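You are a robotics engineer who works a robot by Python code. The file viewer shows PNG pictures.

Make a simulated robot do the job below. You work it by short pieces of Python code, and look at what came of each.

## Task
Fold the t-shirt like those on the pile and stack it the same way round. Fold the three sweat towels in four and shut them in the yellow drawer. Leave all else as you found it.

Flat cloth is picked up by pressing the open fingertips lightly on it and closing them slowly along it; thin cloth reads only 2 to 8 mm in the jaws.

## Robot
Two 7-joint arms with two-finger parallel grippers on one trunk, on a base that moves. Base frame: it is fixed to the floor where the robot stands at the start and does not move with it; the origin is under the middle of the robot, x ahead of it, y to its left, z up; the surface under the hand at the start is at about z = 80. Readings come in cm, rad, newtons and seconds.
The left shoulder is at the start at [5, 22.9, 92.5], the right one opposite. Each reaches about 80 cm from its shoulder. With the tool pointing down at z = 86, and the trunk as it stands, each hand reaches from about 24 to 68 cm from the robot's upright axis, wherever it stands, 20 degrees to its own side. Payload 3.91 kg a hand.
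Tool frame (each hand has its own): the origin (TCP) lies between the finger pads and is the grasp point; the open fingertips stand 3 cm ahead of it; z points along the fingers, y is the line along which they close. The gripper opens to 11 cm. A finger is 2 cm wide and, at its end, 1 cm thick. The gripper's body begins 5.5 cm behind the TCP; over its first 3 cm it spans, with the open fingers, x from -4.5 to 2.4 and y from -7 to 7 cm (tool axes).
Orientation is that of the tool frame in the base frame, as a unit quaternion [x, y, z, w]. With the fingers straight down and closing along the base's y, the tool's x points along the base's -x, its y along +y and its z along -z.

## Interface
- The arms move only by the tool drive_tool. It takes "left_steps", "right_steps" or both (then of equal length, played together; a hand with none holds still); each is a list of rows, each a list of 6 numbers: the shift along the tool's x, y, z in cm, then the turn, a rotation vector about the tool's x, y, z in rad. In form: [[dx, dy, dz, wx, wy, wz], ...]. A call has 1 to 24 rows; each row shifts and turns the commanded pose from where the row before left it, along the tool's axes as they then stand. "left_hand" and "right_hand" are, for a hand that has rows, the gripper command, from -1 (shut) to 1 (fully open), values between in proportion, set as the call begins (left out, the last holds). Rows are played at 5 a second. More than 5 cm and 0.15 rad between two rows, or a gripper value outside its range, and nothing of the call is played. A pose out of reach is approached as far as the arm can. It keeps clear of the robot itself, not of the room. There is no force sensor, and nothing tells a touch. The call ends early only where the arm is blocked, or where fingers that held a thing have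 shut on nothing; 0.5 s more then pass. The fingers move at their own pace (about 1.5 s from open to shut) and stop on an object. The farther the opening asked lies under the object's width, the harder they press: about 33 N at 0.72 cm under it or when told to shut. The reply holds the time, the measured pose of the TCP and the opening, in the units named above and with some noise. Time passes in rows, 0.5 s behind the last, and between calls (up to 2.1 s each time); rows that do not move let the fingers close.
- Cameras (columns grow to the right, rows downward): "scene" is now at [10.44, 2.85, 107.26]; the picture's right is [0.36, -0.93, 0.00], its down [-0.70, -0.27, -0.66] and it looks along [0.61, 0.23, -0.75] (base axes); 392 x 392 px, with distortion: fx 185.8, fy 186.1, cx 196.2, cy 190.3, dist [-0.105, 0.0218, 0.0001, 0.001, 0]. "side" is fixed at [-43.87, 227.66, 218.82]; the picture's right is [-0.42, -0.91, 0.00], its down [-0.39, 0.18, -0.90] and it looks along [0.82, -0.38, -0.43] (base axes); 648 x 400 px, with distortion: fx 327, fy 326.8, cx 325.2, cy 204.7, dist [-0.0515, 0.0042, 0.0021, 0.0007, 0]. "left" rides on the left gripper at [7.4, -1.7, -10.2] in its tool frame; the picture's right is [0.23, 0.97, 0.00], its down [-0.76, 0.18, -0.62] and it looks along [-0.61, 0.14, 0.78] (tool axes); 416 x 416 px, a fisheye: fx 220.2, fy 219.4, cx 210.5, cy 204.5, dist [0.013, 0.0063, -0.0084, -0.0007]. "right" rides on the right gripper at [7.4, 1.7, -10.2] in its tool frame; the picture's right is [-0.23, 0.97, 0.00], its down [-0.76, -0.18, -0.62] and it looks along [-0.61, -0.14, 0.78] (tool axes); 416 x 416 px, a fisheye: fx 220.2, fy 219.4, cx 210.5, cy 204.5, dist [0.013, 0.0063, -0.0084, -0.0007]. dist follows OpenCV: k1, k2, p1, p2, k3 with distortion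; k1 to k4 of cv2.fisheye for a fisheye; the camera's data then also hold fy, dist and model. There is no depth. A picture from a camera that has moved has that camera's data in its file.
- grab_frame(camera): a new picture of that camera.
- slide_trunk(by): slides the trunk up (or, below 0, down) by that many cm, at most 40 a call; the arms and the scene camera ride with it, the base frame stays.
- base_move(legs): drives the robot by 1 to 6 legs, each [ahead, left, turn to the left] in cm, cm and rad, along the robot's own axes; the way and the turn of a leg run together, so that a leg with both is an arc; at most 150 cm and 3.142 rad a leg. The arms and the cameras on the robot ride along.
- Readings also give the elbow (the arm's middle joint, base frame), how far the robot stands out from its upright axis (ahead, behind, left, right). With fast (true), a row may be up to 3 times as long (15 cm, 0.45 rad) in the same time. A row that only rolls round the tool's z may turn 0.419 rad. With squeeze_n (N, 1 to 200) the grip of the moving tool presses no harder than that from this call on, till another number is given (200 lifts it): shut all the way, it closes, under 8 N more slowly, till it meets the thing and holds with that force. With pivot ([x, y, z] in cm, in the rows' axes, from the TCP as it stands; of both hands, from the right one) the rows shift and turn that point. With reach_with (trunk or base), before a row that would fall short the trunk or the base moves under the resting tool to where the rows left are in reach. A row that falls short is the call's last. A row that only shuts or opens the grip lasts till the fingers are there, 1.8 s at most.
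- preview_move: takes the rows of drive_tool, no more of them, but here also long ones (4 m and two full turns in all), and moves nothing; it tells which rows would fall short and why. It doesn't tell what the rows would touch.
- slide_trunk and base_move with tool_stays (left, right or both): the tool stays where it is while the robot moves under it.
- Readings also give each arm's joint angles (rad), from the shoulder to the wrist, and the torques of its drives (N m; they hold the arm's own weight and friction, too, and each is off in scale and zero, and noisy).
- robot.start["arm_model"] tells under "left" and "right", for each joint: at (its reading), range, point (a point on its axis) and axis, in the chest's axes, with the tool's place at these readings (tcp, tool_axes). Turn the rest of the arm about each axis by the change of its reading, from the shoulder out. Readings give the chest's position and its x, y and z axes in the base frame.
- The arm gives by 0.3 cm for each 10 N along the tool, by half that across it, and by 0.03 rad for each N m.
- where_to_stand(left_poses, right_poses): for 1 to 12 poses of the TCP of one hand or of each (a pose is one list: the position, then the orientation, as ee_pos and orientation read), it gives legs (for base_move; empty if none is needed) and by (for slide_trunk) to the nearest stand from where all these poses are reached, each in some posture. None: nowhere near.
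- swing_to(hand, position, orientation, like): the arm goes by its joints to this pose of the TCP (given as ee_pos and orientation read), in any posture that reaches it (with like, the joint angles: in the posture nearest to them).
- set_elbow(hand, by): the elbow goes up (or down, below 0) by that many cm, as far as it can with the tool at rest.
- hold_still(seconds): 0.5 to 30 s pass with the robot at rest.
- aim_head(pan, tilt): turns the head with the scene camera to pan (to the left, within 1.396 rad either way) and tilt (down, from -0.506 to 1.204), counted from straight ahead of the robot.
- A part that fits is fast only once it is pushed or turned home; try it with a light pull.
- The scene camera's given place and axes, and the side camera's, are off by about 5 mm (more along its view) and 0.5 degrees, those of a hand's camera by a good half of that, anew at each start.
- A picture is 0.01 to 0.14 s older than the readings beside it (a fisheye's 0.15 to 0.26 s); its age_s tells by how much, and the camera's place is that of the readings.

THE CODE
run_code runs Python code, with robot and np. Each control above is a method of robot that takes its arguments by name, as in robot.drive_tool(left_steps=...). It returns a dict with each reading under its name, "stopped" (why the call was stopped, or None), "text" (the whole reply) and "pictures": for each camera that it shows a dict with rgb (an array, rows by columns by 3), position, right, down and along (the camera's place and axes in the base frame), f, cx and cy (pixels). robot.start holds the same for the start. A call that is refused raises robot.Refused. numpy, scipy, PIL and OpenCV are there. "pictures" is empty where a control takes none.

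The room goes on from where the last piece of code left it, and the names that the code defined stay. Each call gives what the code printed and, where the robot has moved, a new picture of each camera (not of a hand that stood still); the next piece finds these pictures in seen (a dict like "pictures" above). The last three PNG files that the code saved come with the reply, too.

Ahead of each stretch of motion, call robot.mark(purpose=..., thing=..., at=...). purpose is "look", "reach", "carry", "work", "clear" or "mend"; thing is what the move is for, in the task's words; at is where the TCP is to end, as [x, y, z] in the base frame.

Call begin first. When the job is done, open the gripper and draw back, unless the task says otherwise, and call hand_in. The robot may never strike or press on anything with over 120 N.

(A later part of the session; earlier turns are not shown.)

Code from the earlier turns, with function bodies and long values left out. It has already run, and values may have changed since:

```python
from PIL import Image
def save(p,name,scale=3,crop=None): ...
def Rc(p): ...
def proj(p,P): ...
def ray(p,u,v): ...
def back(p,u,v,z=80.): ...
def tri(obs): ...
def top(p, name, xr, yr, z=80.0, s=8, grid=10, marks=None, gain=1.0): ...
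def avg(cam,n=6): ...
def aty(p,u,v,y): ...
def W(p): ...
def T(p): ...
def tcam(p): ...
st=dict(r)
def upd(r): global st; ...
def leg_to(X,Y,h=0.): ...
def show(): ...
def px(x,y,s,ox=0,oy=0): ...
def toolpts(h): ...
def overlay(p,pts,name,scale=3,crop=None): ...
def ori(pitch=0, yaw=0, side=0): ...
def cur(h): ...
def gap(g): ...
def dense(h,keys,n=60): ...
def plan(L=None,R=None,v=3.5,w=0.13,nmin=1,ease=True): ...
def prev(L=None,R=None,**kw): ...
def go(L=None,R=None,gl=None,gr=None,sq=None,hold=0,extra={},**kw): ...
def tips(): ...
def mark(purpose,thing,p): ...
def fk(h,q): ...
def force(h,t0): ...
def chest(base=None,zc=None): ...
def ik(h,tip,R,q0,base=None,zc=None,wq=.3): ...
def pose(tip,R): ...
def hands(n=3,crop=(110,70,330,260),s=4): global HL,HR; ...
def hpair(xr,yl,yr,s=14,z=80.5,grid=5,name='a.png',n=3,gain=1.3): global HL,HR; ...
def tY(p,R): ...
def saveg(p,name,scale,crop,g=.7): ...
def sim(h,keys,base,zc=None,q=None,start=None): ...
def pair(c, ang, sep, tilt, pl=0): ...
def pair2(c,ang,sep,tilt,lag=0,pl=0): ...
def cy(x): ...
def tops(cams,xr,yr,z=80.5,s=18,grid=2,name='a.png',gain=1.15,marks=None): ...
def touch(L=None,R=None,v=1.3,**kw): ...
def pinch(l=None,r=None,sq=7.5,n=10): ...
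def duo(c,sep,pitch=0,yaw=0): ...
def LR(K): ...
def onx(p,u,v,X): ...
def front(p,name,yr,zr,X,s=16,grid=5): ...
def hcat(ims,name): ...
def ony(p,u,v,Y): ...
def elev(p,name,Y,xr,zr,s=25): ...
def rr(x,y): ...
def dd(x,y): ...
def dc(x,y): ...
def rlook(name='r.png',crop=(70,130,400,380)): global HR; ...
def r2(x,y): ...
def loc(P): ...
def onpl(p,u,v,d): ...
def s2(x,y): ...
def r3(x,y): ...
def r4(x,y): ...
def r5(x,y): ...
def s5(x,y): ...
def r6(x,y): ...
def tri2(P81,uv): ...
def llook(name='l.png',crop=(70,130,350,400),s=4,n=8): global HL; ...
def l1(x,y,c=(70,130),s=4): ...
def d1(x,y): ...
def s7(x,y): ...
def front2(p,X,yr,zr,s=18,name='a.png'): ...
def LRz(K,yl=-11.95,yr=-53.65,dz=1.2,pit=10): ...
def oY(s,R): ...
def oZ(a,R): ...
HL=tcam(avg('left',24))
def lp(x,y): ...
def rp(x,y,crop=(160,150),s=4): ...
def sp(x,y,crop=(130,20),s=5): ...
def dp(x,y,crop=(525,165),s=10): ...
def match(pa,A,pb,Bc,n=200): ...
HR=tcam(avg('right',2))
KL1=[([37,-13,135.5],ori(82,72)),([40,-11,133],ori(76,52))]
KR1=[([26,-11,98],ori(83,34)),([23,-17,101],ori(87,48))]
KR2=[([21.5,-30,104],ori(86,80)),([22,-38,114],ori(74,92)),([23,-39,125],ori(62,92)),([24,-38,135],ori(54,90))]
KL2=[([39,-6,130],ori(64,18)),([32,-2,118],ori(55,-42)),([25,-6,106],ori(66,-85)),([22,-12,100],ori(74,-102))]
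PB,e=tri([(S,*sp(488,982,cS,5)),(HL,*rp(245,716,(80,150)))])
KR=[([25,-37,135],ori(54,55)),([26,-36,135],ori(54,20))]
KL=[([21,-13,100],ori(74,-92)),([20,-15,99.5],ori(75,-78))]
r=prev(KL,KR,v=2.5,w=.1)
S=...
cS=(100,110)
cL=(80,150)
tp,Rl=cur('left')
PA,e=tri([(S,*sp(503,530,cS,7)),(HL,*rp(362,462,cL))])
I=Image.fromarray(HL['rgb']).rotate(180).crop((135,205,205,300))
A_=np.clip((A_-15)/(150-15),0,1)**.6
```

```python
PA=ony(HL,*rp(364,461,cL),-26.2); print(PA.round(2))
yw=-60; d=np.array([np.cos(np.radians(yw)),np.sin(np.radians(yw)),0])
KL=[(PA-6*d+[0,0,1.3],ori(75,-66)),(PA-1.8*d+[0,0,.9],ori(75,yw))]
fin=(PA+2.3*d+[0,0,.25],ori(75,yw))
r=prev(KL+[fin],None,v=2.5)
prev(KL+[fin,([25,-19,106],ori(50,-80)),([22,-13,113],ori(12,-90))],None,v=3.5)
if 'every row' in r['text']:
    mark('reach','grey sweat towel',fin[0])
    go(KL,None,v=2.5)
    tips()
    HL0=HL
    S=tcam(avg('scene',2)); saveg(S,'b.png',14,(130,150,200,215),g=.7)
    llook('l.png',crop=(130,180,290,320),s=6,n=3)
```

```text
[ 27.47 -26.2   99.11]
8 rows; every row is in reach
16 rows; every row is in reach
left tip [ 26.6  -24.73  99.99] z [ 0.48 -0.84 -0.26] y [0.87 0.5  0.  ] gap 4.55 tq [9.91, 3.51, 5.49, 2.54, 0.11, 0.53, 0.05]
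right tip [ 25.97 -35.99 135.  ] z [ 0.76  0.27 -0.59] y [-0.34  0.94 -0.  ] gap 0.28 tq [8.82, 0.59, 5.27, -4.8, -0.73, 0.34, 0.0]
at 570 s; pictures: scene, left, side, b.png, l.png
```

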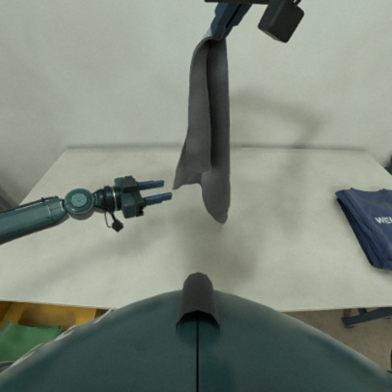

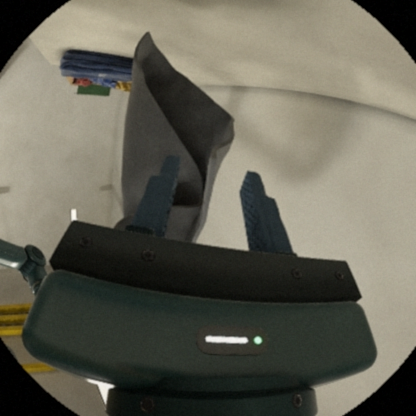

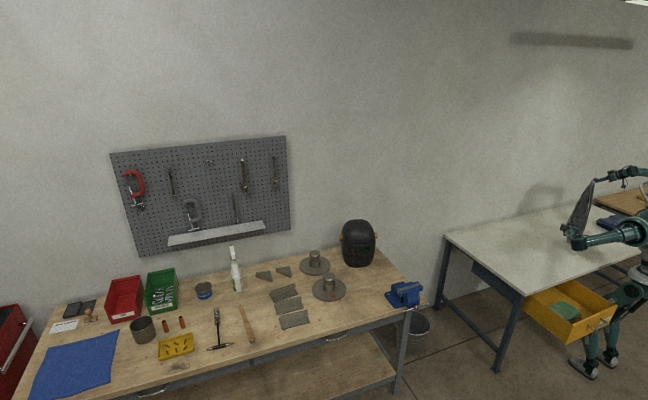

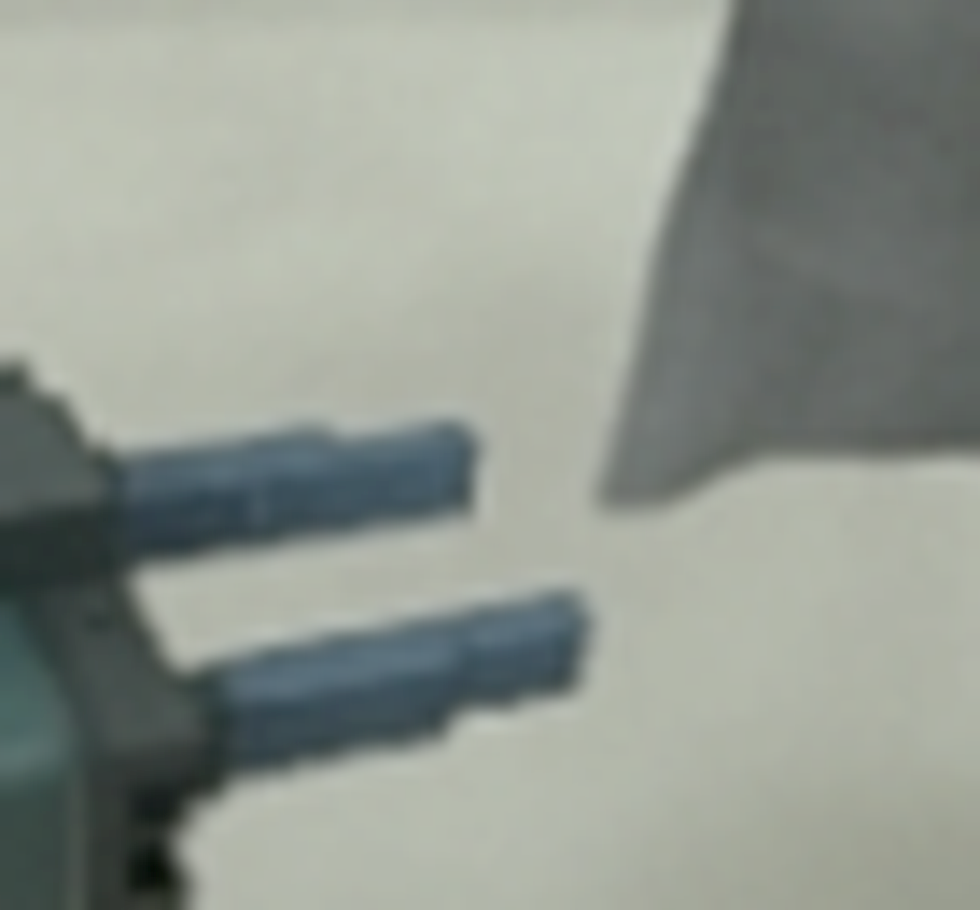

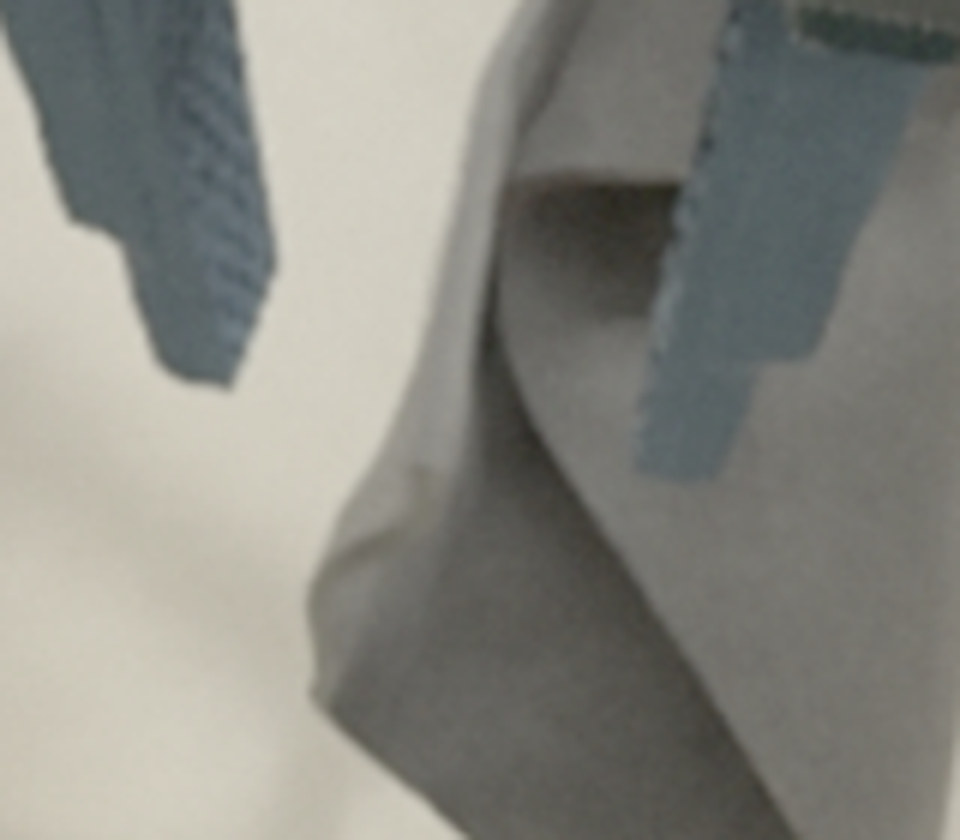

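```python
tp,Rl=cur('left')
pm=((proj(S,tp)+.5-[130,150])*14); print(pm); o2=(pm-[526,552])/14
PA,e=tri([(S,*(np.array(sp(598,505,(130,150),14))+o2)),(HL,*rp(445,468,(130,180),6))]); print(PA.round(2),e,(Rl.T@(PA-tp)).round(2))
loc=Rl.T@(PA-tp)
tgt=PA+Rl@np.array([-0.75,0.2,2.4]); print(tgt)
if abs(loc[1])<1 and 0.8<loc[2]<3:
    go([(tgt,ori(75,yw))],None,v=1.4)
    llook('l.png',crop=(130,180,290,320),s=6,n=2)
    S=tcam(avg('scene',1)); saveg(S,'b.png',14,(130,150,200,215),g=.7)
```

```text
[511.87163781 549.84736128]
[ 27.83 -26.24  99.73] [array([0.6, 1. ]), array([2.5, 3.4])] [-0.25  0.3   1.92]
[ 29.25846661 -28.30856301  99.83582292]
at 572 s; pictures: scene, left, side, l.png, b.png
```

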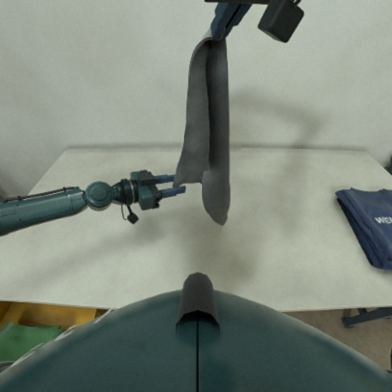

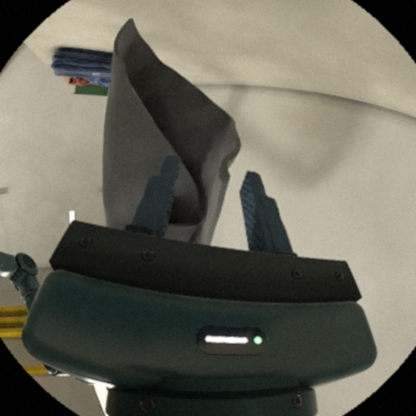

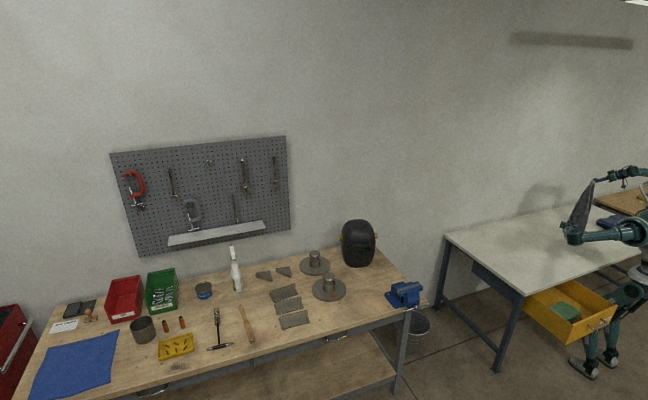

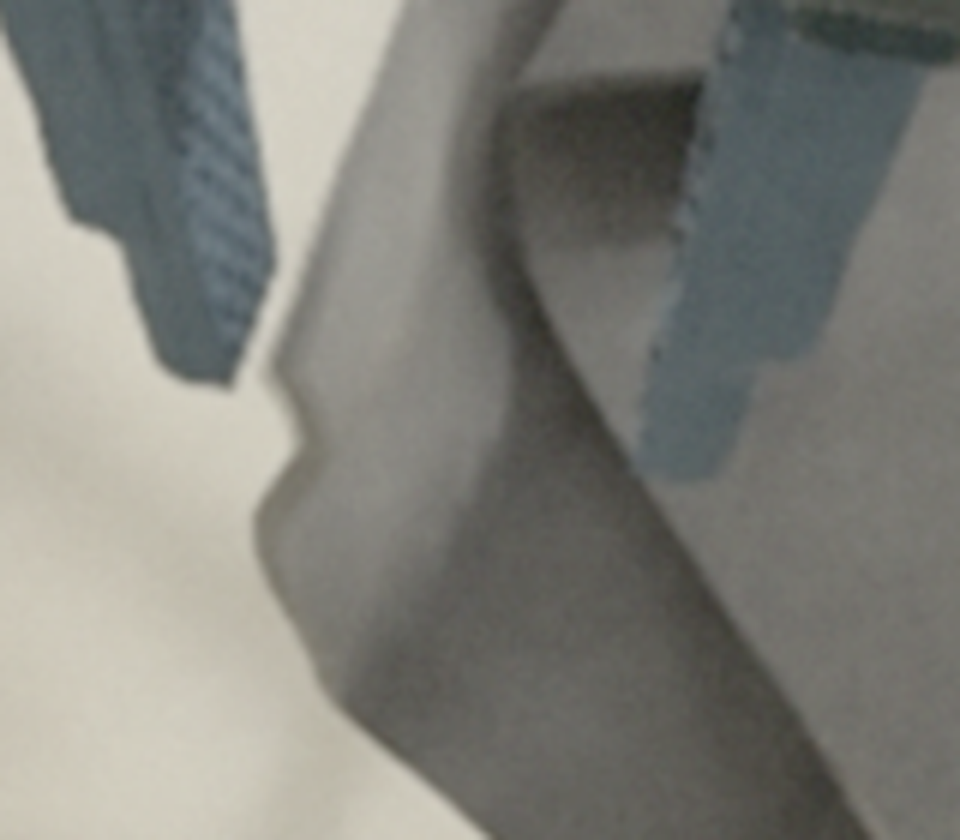

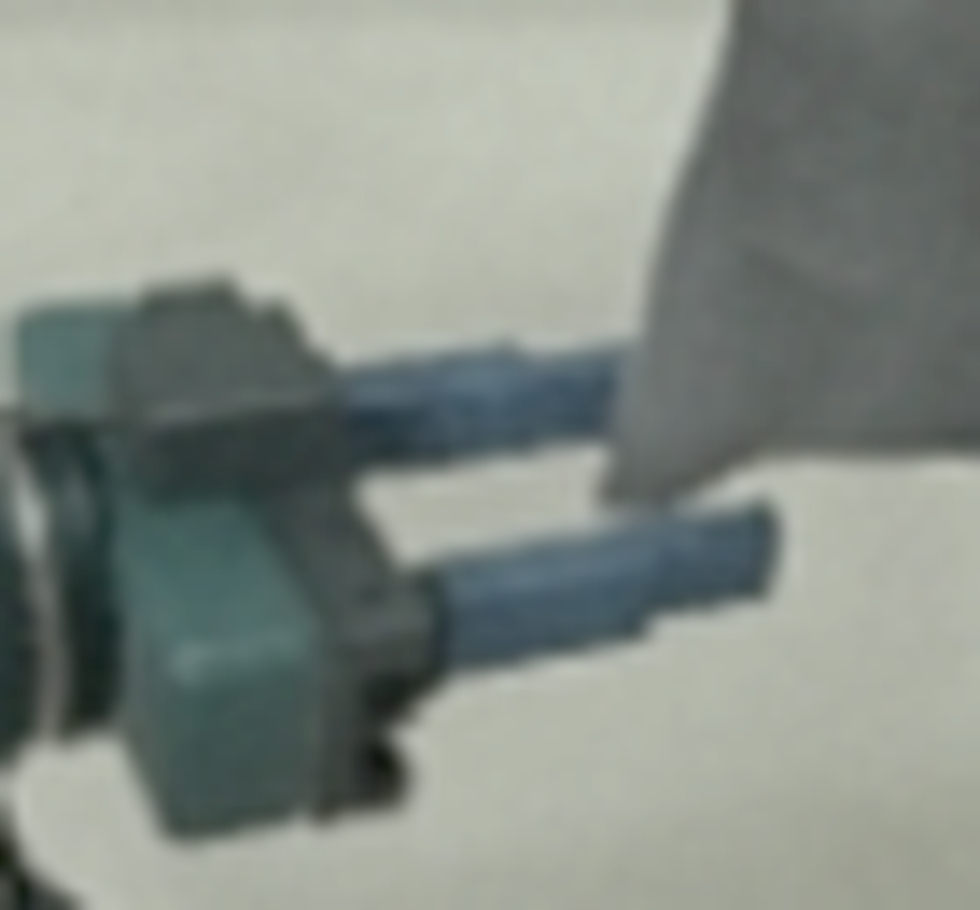

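```python
tp,Rl=cur('left')
P,e=tri([(S,*(np.array(sp(598,505,(130,150),14))+o2)),(HL,*rp(272,372,(130,180),6))]); print(P.round(2),e,(Rl.T@(P-tp)).round(2))
for nm,px in (('far finger low inner',(232,388)),('near finger low inner',(640,470)),('far finger up inner',(275,268))):
    w=Rl.T@ray(HL,*rp(*px,(130,180),6)); o=Rl.T@(HL['position']-tp); print(nm,(o+w*(0-o[2])/w[2]).round(2))
for px in ((272,372),(305,445),(256,525)):
    w=Rl.T@ray(HL,*rp(*px,(130,180),6)); o=Rl.T@(HL['position']-tp); print([(o+w*(z-o[2])/w[2]).round(2) for z in (-2.4,-1.5,0,1.5)])
print(tips())
```

```text
[ 29.25 -25.68  98.98] [array([-0.5, -0.6]), array([-2.5, -3.4])] [ 1.42  1.31 -1.94]
far finger low inner [0.51 2.47 0.  ]
near finger low inner [ 0.47 -2.3   0.  ]
far finger up inner [-1.25  2.49  0.  ]
[array([ 1.48,  1.39, -2.4 ]), array([ 0.99,  1.65, -1.5 ]), array([0.18, 2.08, 0.  ]), array([-0.62,  2.5 ,  1.5 ])]
[array([ 2.16,  0.86, -2.4 ]), array([ 1.73,  1.07, -1.5 ]), array([1.01, 1.42, 0.  ]), array([0.3 , 1.78, 1.5 ])]
[array([ 3.05,  1.06, -2.4 ]), array([ 2.69,  1.29, -1.5 ]), array([2.1 , 1.67, 0.  ]), array([1.51, 2.05, 1.5 ])]
left tip [ 29.25 -28.28  99.84] z [ 0.48 -0.84 -0.26] y [0.87 0.5  0.  ] gap 4.55 tq [10.45, 1.98, 6.0, 2.11, 0.05, 0.61, 0.01]
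right tip [ 25.97 -36.   135.  ] z [ 0.76  0.27 -0.59] y [-0.34  0.94 -0.  ] gap 0.28 tq [9.23, 0.48, 4.74, -5.21, -0.76, 0.31, 0.13]
None
at 572 s; pictures: none, as the robot has not moved
```

```python
P2,e=tri([(HL0,*rp(364,461,cL)),(HL,*rp(272,372,(130,180),6))]); print(P2.round(2),e,(Rl.T@(P2-tp)).round(2))
P3,e=tri([(S,*(np.array(sp(598,505,(130,150),14))+o2)),(HL0,*rp(364,461,cL)),(HL,*rp(272,372,(130,180),6))]); print(P3.round(2),e,(Rl.T@(P3-tp)).round(2))
HL=tcam(avg('left',12))
I=Image.fromarray(HL['rgb']).rotate(180).crop((150,185,250,305)); A_=np.asarray(I).astype(float); A_=np.clip((A_-20)/(120-20),0,1)**.8
Image.fromarray((255*A_).astype(np.uint8)).resize((100*9,120*9),Image.LANCZOS).save('l.png')
SD=tcam(avg('side',10)); saveg(SD,'c.png',24,(555,212,595,248),g=.6)
print([((proj(SD,p)+.5-[555,212])*24).round() for p in (tp,P,P2,PA)])
```

```text
[ 25.42 -21.64  98.21] [array([ 1.9, -2.7]), array([-5.5,  8.5])] [ 3.57  0.01 -6.98]
[ 28.37 -25.78  99.17] [array([-0.6,  1. ]), array([7.4, 2.5]), array([-15.8,  -1.7])] [ 1.33  0.49 -2.34]
[array([330., 316.]), array([268., 354.]), array([291., 455.]), array([329., 351.])]
at 573 s; pictures: l.png, c.png
```

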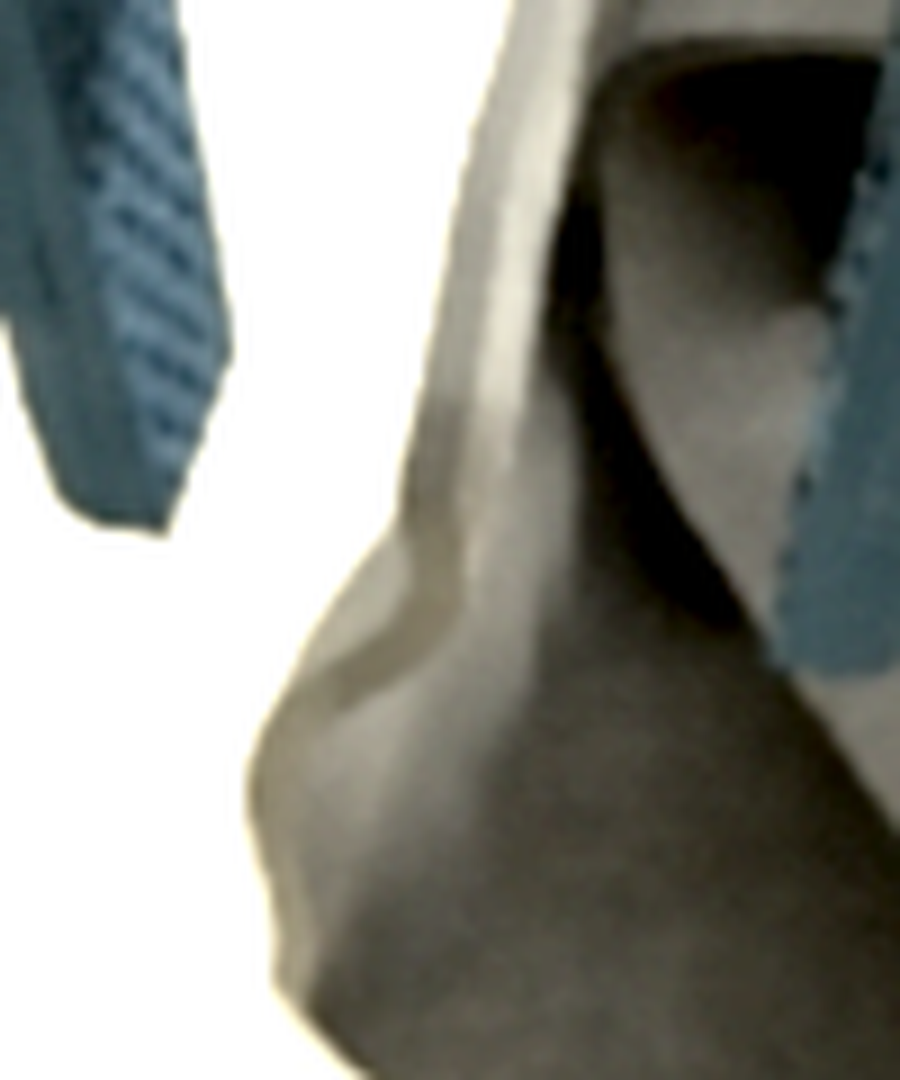

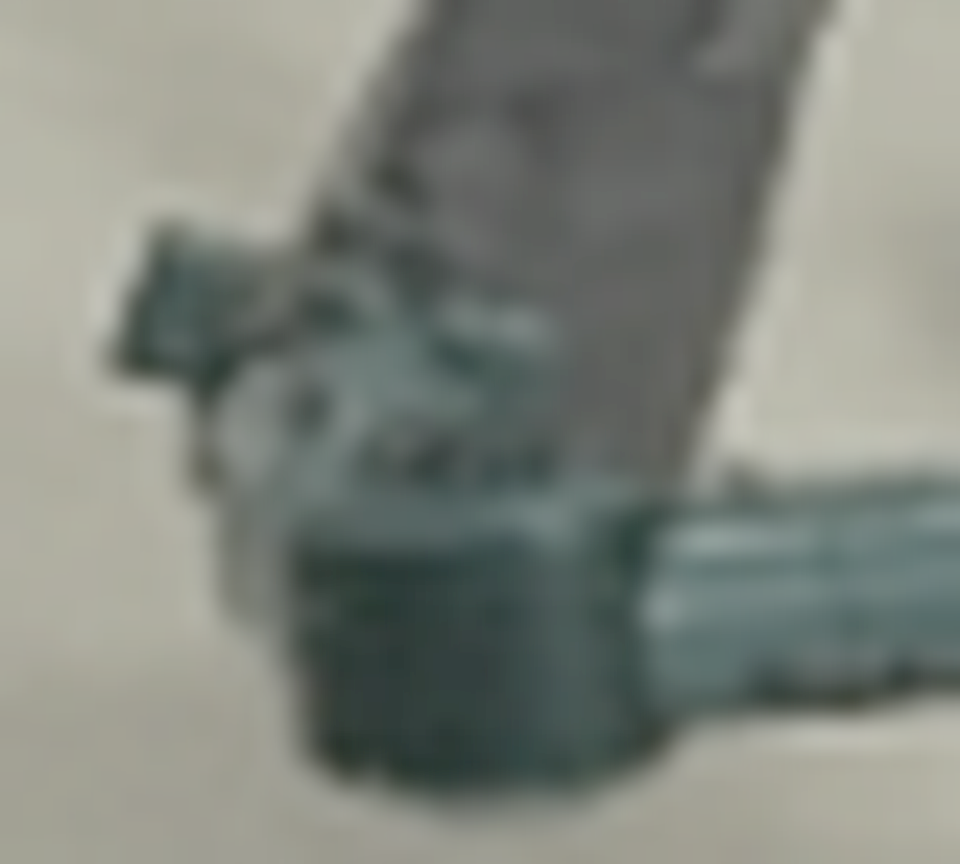

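```python
ims=[]
for i in range(4):
    p=tcam(avg('left',2)); I=Image.fromarray(p['rgb']).rotate(180).crop((155,195,245,285)); A_=np.asarray(I).astype(float); A_=np.clip((A_-20)/(120-20),0,1)**.8
    ims.append(Image.fromarray((255*A_).astype(np.uint8)).resize((360,360),Image.LANCZOS))
I=Image.new('RGB',(1440,360)); [I.paste(m,(360*i,0)) for i,m in enumerate(ims)]; I.save('l.png')
S=tcam(avg('scene',3)); saveg(S,'b.png',14,(130,150,200,215),g=.7)
px=rp(430,510,(150,185),9)
w=Rl.T@ray(HL,*px); o=Rl.T@(HL['position']-tp); print([(o+w*(z-o[2])/w[2]).round(2) for z in (-2.4,-2,-1.5)])
P,e=tri([(S,*(np.array(sp(598,505,(130,150),14))+o2)),(HL,*px)]); print(P.round(2),e,(Rl.T@(P-tp)).round(2))
```

```text
[array([ 1.15,  0.14, -2.4 ]), array([ 0.92,  0.21, -2.  ]), array([ 0.64,  0.29, -1.5 ])]
[ 28.29 -26.07  99.51] [array([0.3, 0.4]), array([1.4, 1.9])] [ 0.94  0.28 -2.22]
at 573 s; pictures: l.png, b.png
```

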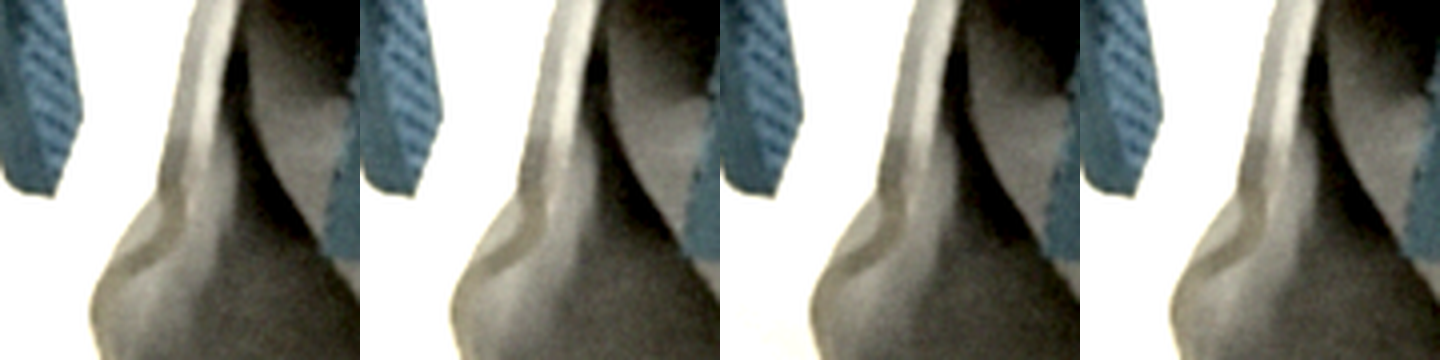

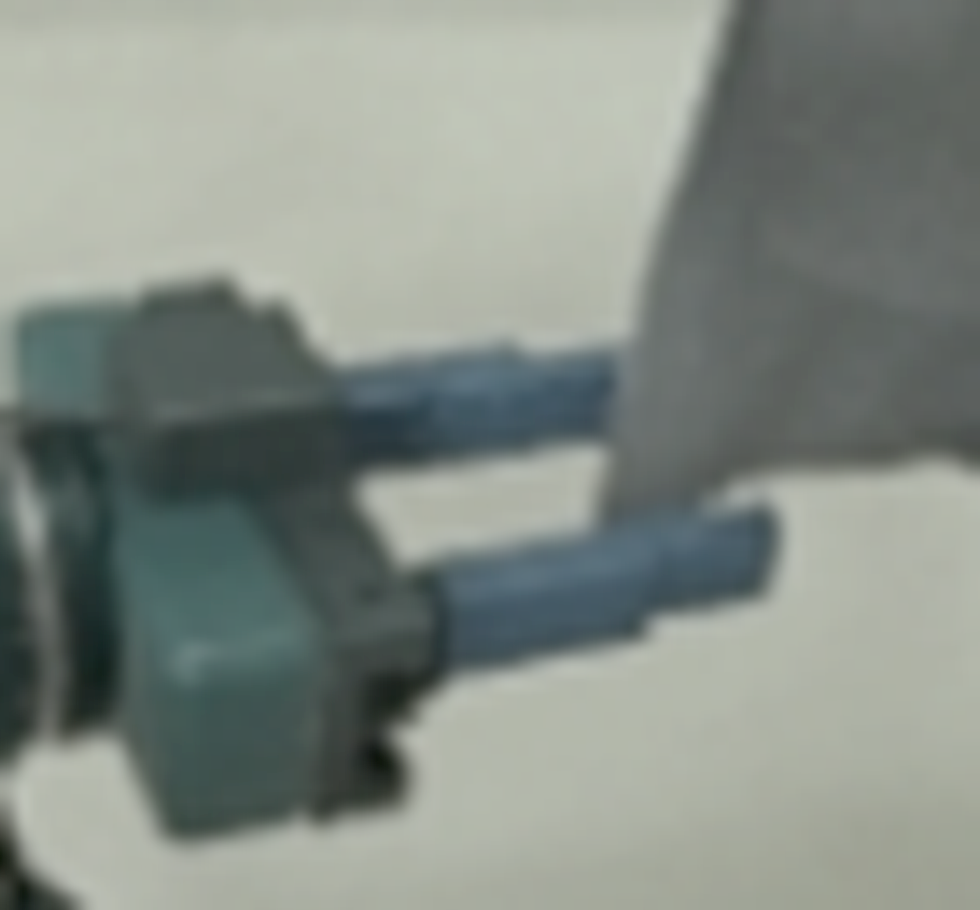

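```python
upd(robot.drive_tool(left_steps=[[0.45,0.3,0,0,0,0],[0.4,0.3,0,0,0,0]]+[[0]*6]*5,left_hand=-1,squeeze_n=25))
tips()
llook('l.png',crop=(130,180,290,320),s=6,n=3)
S=tcam(avg('scene',3)); saveg(S,'b.png',14,(130,150,200,215),g=.7)
```

```text
left tip [ 29.65 -27.76  99.08] z [ 0.48 -0.84 -0.26] y [0.87 0.5  0.  ] gap 0.23 tq [10.42, 2.96, 6.13, 2.36, 0.18, 0.42, -0.03]
right tip [ 25.98 -36.01 134.99] z [ 0.76  0.27 -0.59] y [-0.34  0.94 -0.  ] gap 0.28 tq [9.05, 0.09, 4.24, -4.35, -0.75, 0.32, 0.02]
at 575 s; pictures: scene, left, side, l.png, b.png
```

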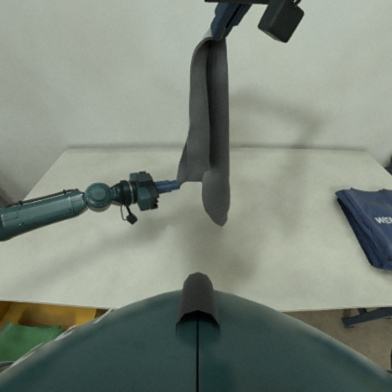

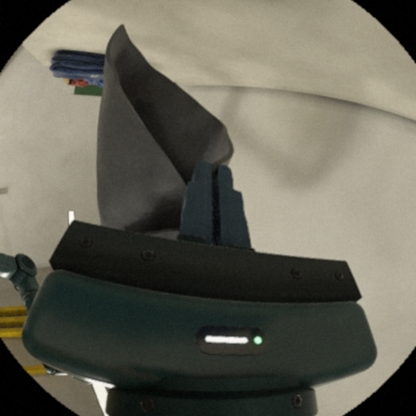

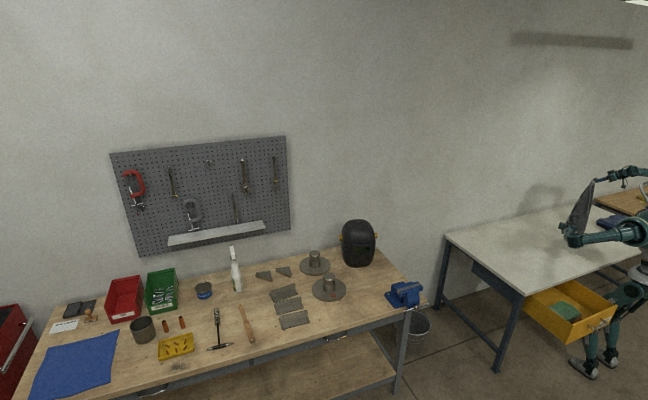

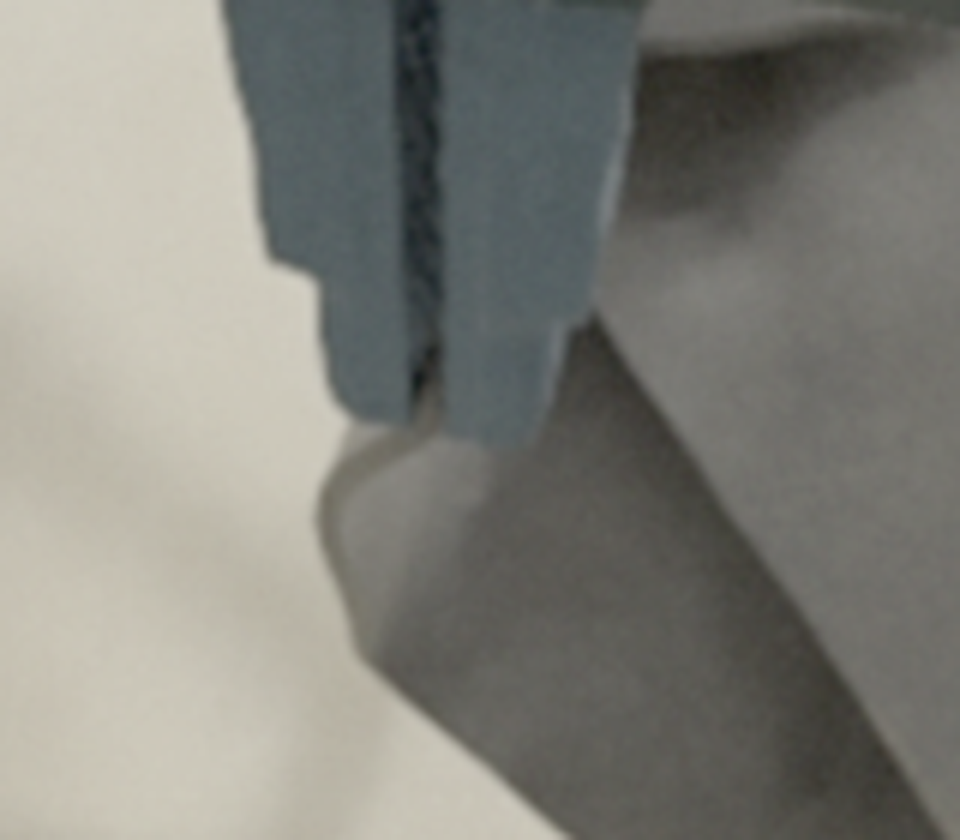

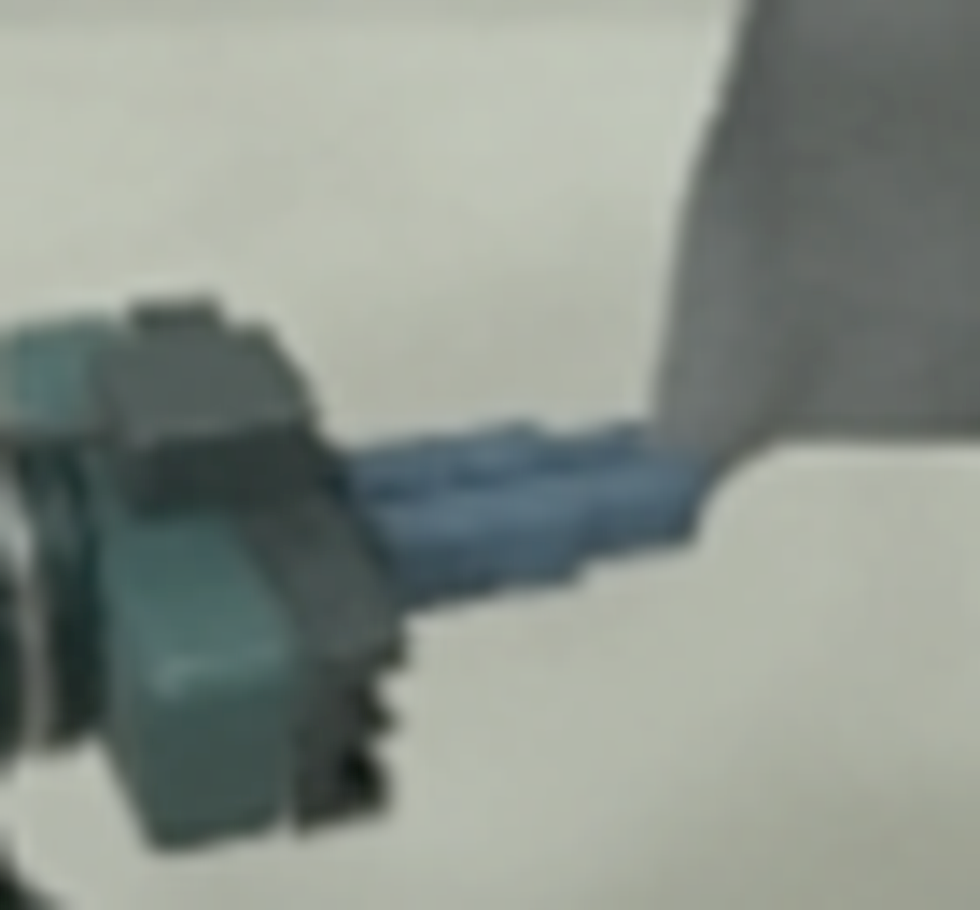

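```python
KL=[([27,-20,106],ori(52,-76)),([24,-13.8,113.5],ori(12,-90))]
KR=[([25,-44,128],ori(40,55)),([24,-52.6,113.5],ori(12,90))]
r=prev(KL,KR,v=2.6,w=.11)
if 'every row' in r['text']:
    mark('work','grey sweat towel',KL[-1][0])
    go(KL,KR,v=2.6,w=.11)
    upd(robot.hold_still(seconds=1))
    tips()
    S=tcam(avg('scene',3)); saveg(S,'b.png',4,(70,60,330,290),g=.7)
    hands(3,crop=(70,20,350,260),s=2.5)
    SD=tcam(avg('side',6)); saveg(SD,'c.png',12,(545,185,625,260),g=.6)
```

```text
15 rows; every row is in reach
left tip [ 24.09 -13.81 113.45] z [-0.   -0.2  -0.98] y [ 1. -0. -0.] gap 0.23 tq [11.99, -1.42, 5.69, -1.43, 0.18, 0.11, -0.02]
right tip [ 23.89 -52.57 113.48] z [ 0.    0.21 -0.98] y [-1.    0.01 -0.  ] gap 0.28 tq [11.17, -1.8, 6.09, -1.32, 0.06, 0.07, -0.08]
at 582 s; pictures: scene, right, left, side, b.png, hands.png, c.png
```

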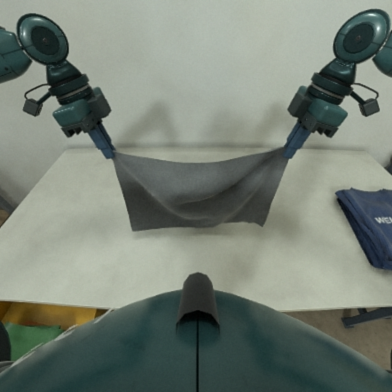

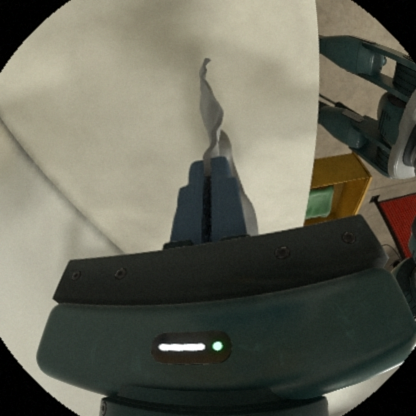

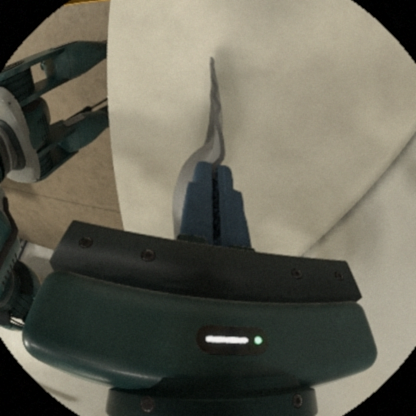

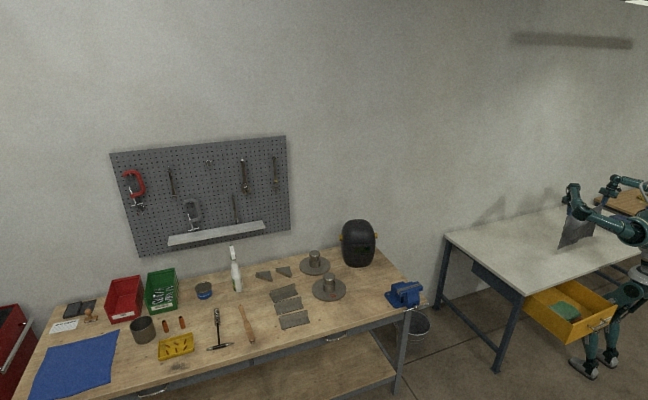

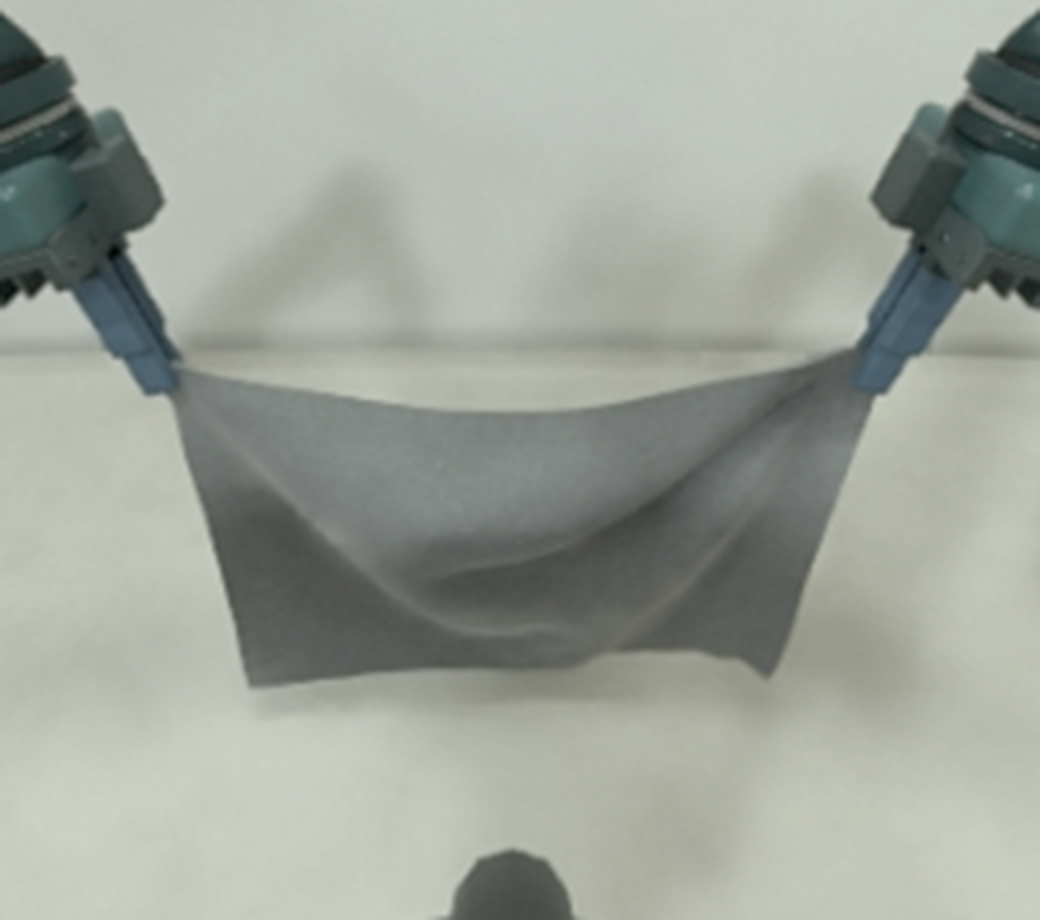

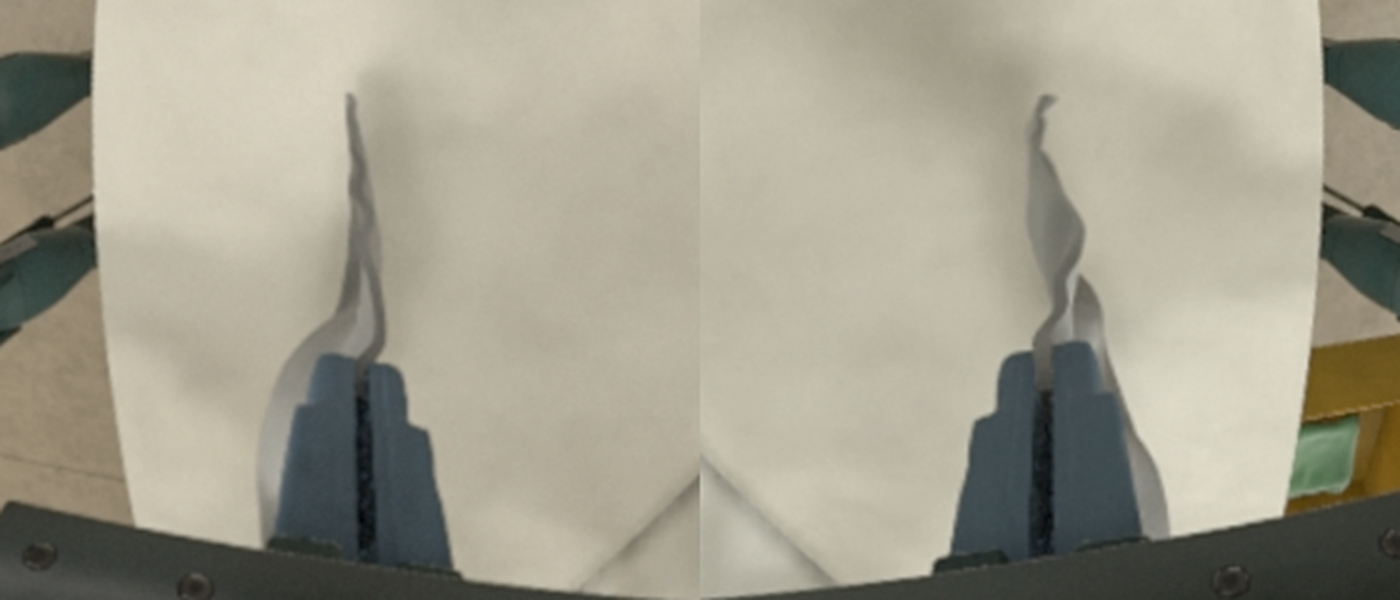

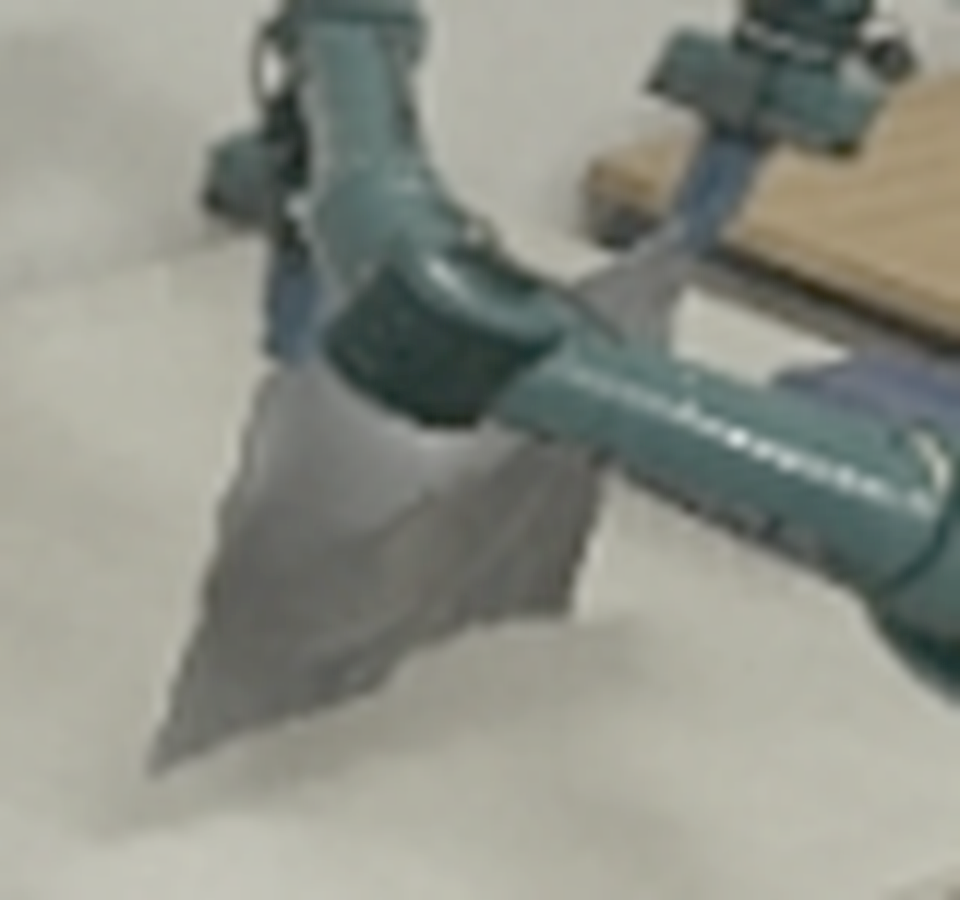

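```python
front2(S,24,(-60,-6),(80,120),s=20,name='a.png')
cS=(70,60)
BL,e=tri([(S,*sp(249,687,cS,4)),(HL,70+350/2.5-.5,20+94/2.5-.5)]); print('lower left',BL.round(2),e)
BR,e=tri([(S,*sp(769,680,cS,4)),(HR,70+(1048-700)/2.5-.5,20+95/2.5-.5)]); print('lower right',BR.round(2),e)
print(np.round(st['left_joint angles'],2),np.round(st['right_joint angles'],2))
```

```text
lower left [ 22.06 -12.25  84.99] [array([ 0.5, -0.4]), array([-0.6, -1. ])]
lower right [ 22.42 -54.31  85.73] [array([-1. , -0.8]), array([ 1.2, -1.9])]
[ 1.96  0.87 -1.68  1.73  1.98 -1.57 -0.7 ] [ 1.97  0.87 -1.69  1.74  1.99 -1.55 -0.69]
at 582 s; pictures: a.png
```

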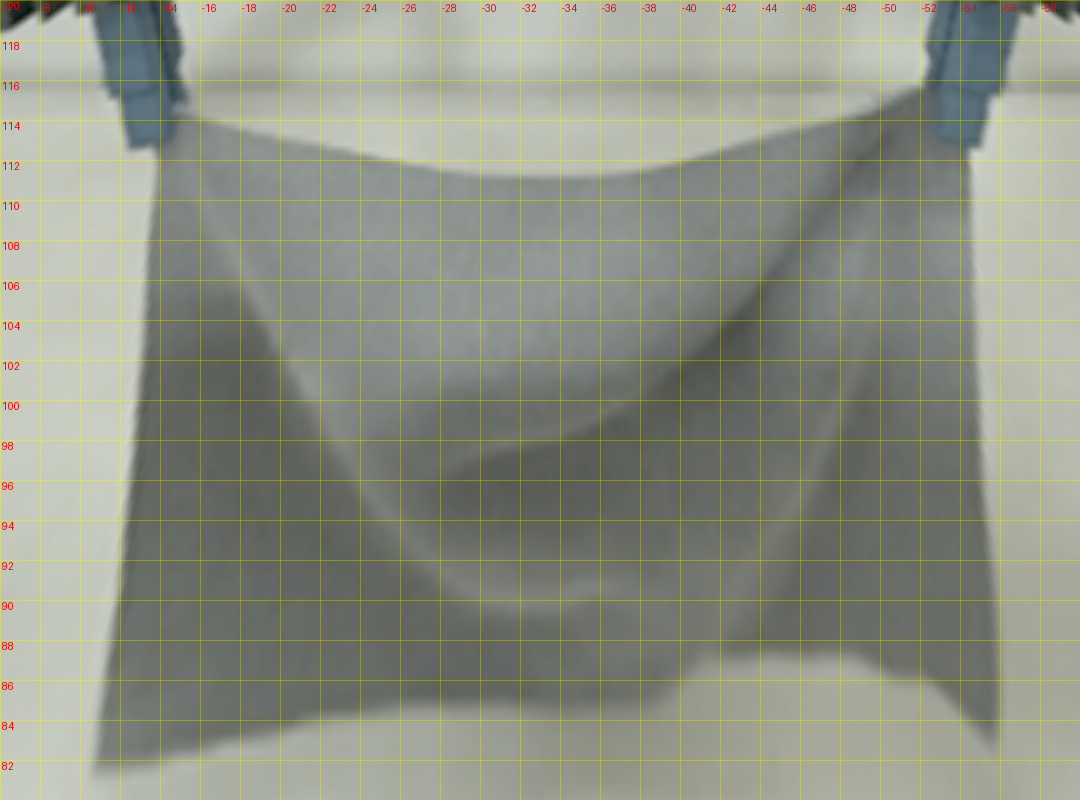

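```python
def LRk(K,yl=-12.95,yr=-53.55,dz=-0.75,pit=10):
    return LRz(K,yl=yl,yr=yr,dz=dz,pit=pit)
K=[(19.5,112,0),(17,110,0),(18.3,108.2,0),(22.5,104.5,0),(29,99,0),(34.5,94.4,3),(35.5,93.2,5)]
L_,R_=LRk(K)
print(L_[-1][1][:,2])
r=prev(L_,R_,v=2.2)
K2=[(33,92.3,10),(29.5,90.8,15),(25.5,87.5,22),(22.5,84,28),(21,82,30)]
L2,R2=LRk(K2); prev(L_+L2,R_+R2,v=3)
if 'every row' in r['text']:
    mark('work','grey sweat towel',L_[-1][0])
    go(L_,R_,v=2.2)
    tips()
    S=tcam(avg('scene',4)); saveg(S,'b.png',5,(100,120,300,270),g=.7)
    tops([S],(10,42),(-62,-4),z=80.3,s=18,grid=2,gain=1.3)
    hands(3,crop=(60,20,360,260),s=2.5)
```

```text
[ 0.08583165 -0.17364818 -0.98106026]
17 rows; every row is in reach
19 rows; every row is in reach
left tip [ 35.44 -13.04  93.15] z [ 0.08 -0.18 -0.98] y [1.   0.   0.09] gap 0.23 tq [14.95, 0.25, 5.71, -0.13, 0.11, 0.14, -0.01]
right tip [ 35.48 -53.43  92.43] z [ 0.08  0.18 -0.98] y [-1.   -0.   -0.08] gap 0.28 tq [14.28, 0.09, 6.14, -0.26, 0.08, 0.12, -0.08]
at 586 s; pictures: scene, right, left, side, b.png, a.png, hands.png
```

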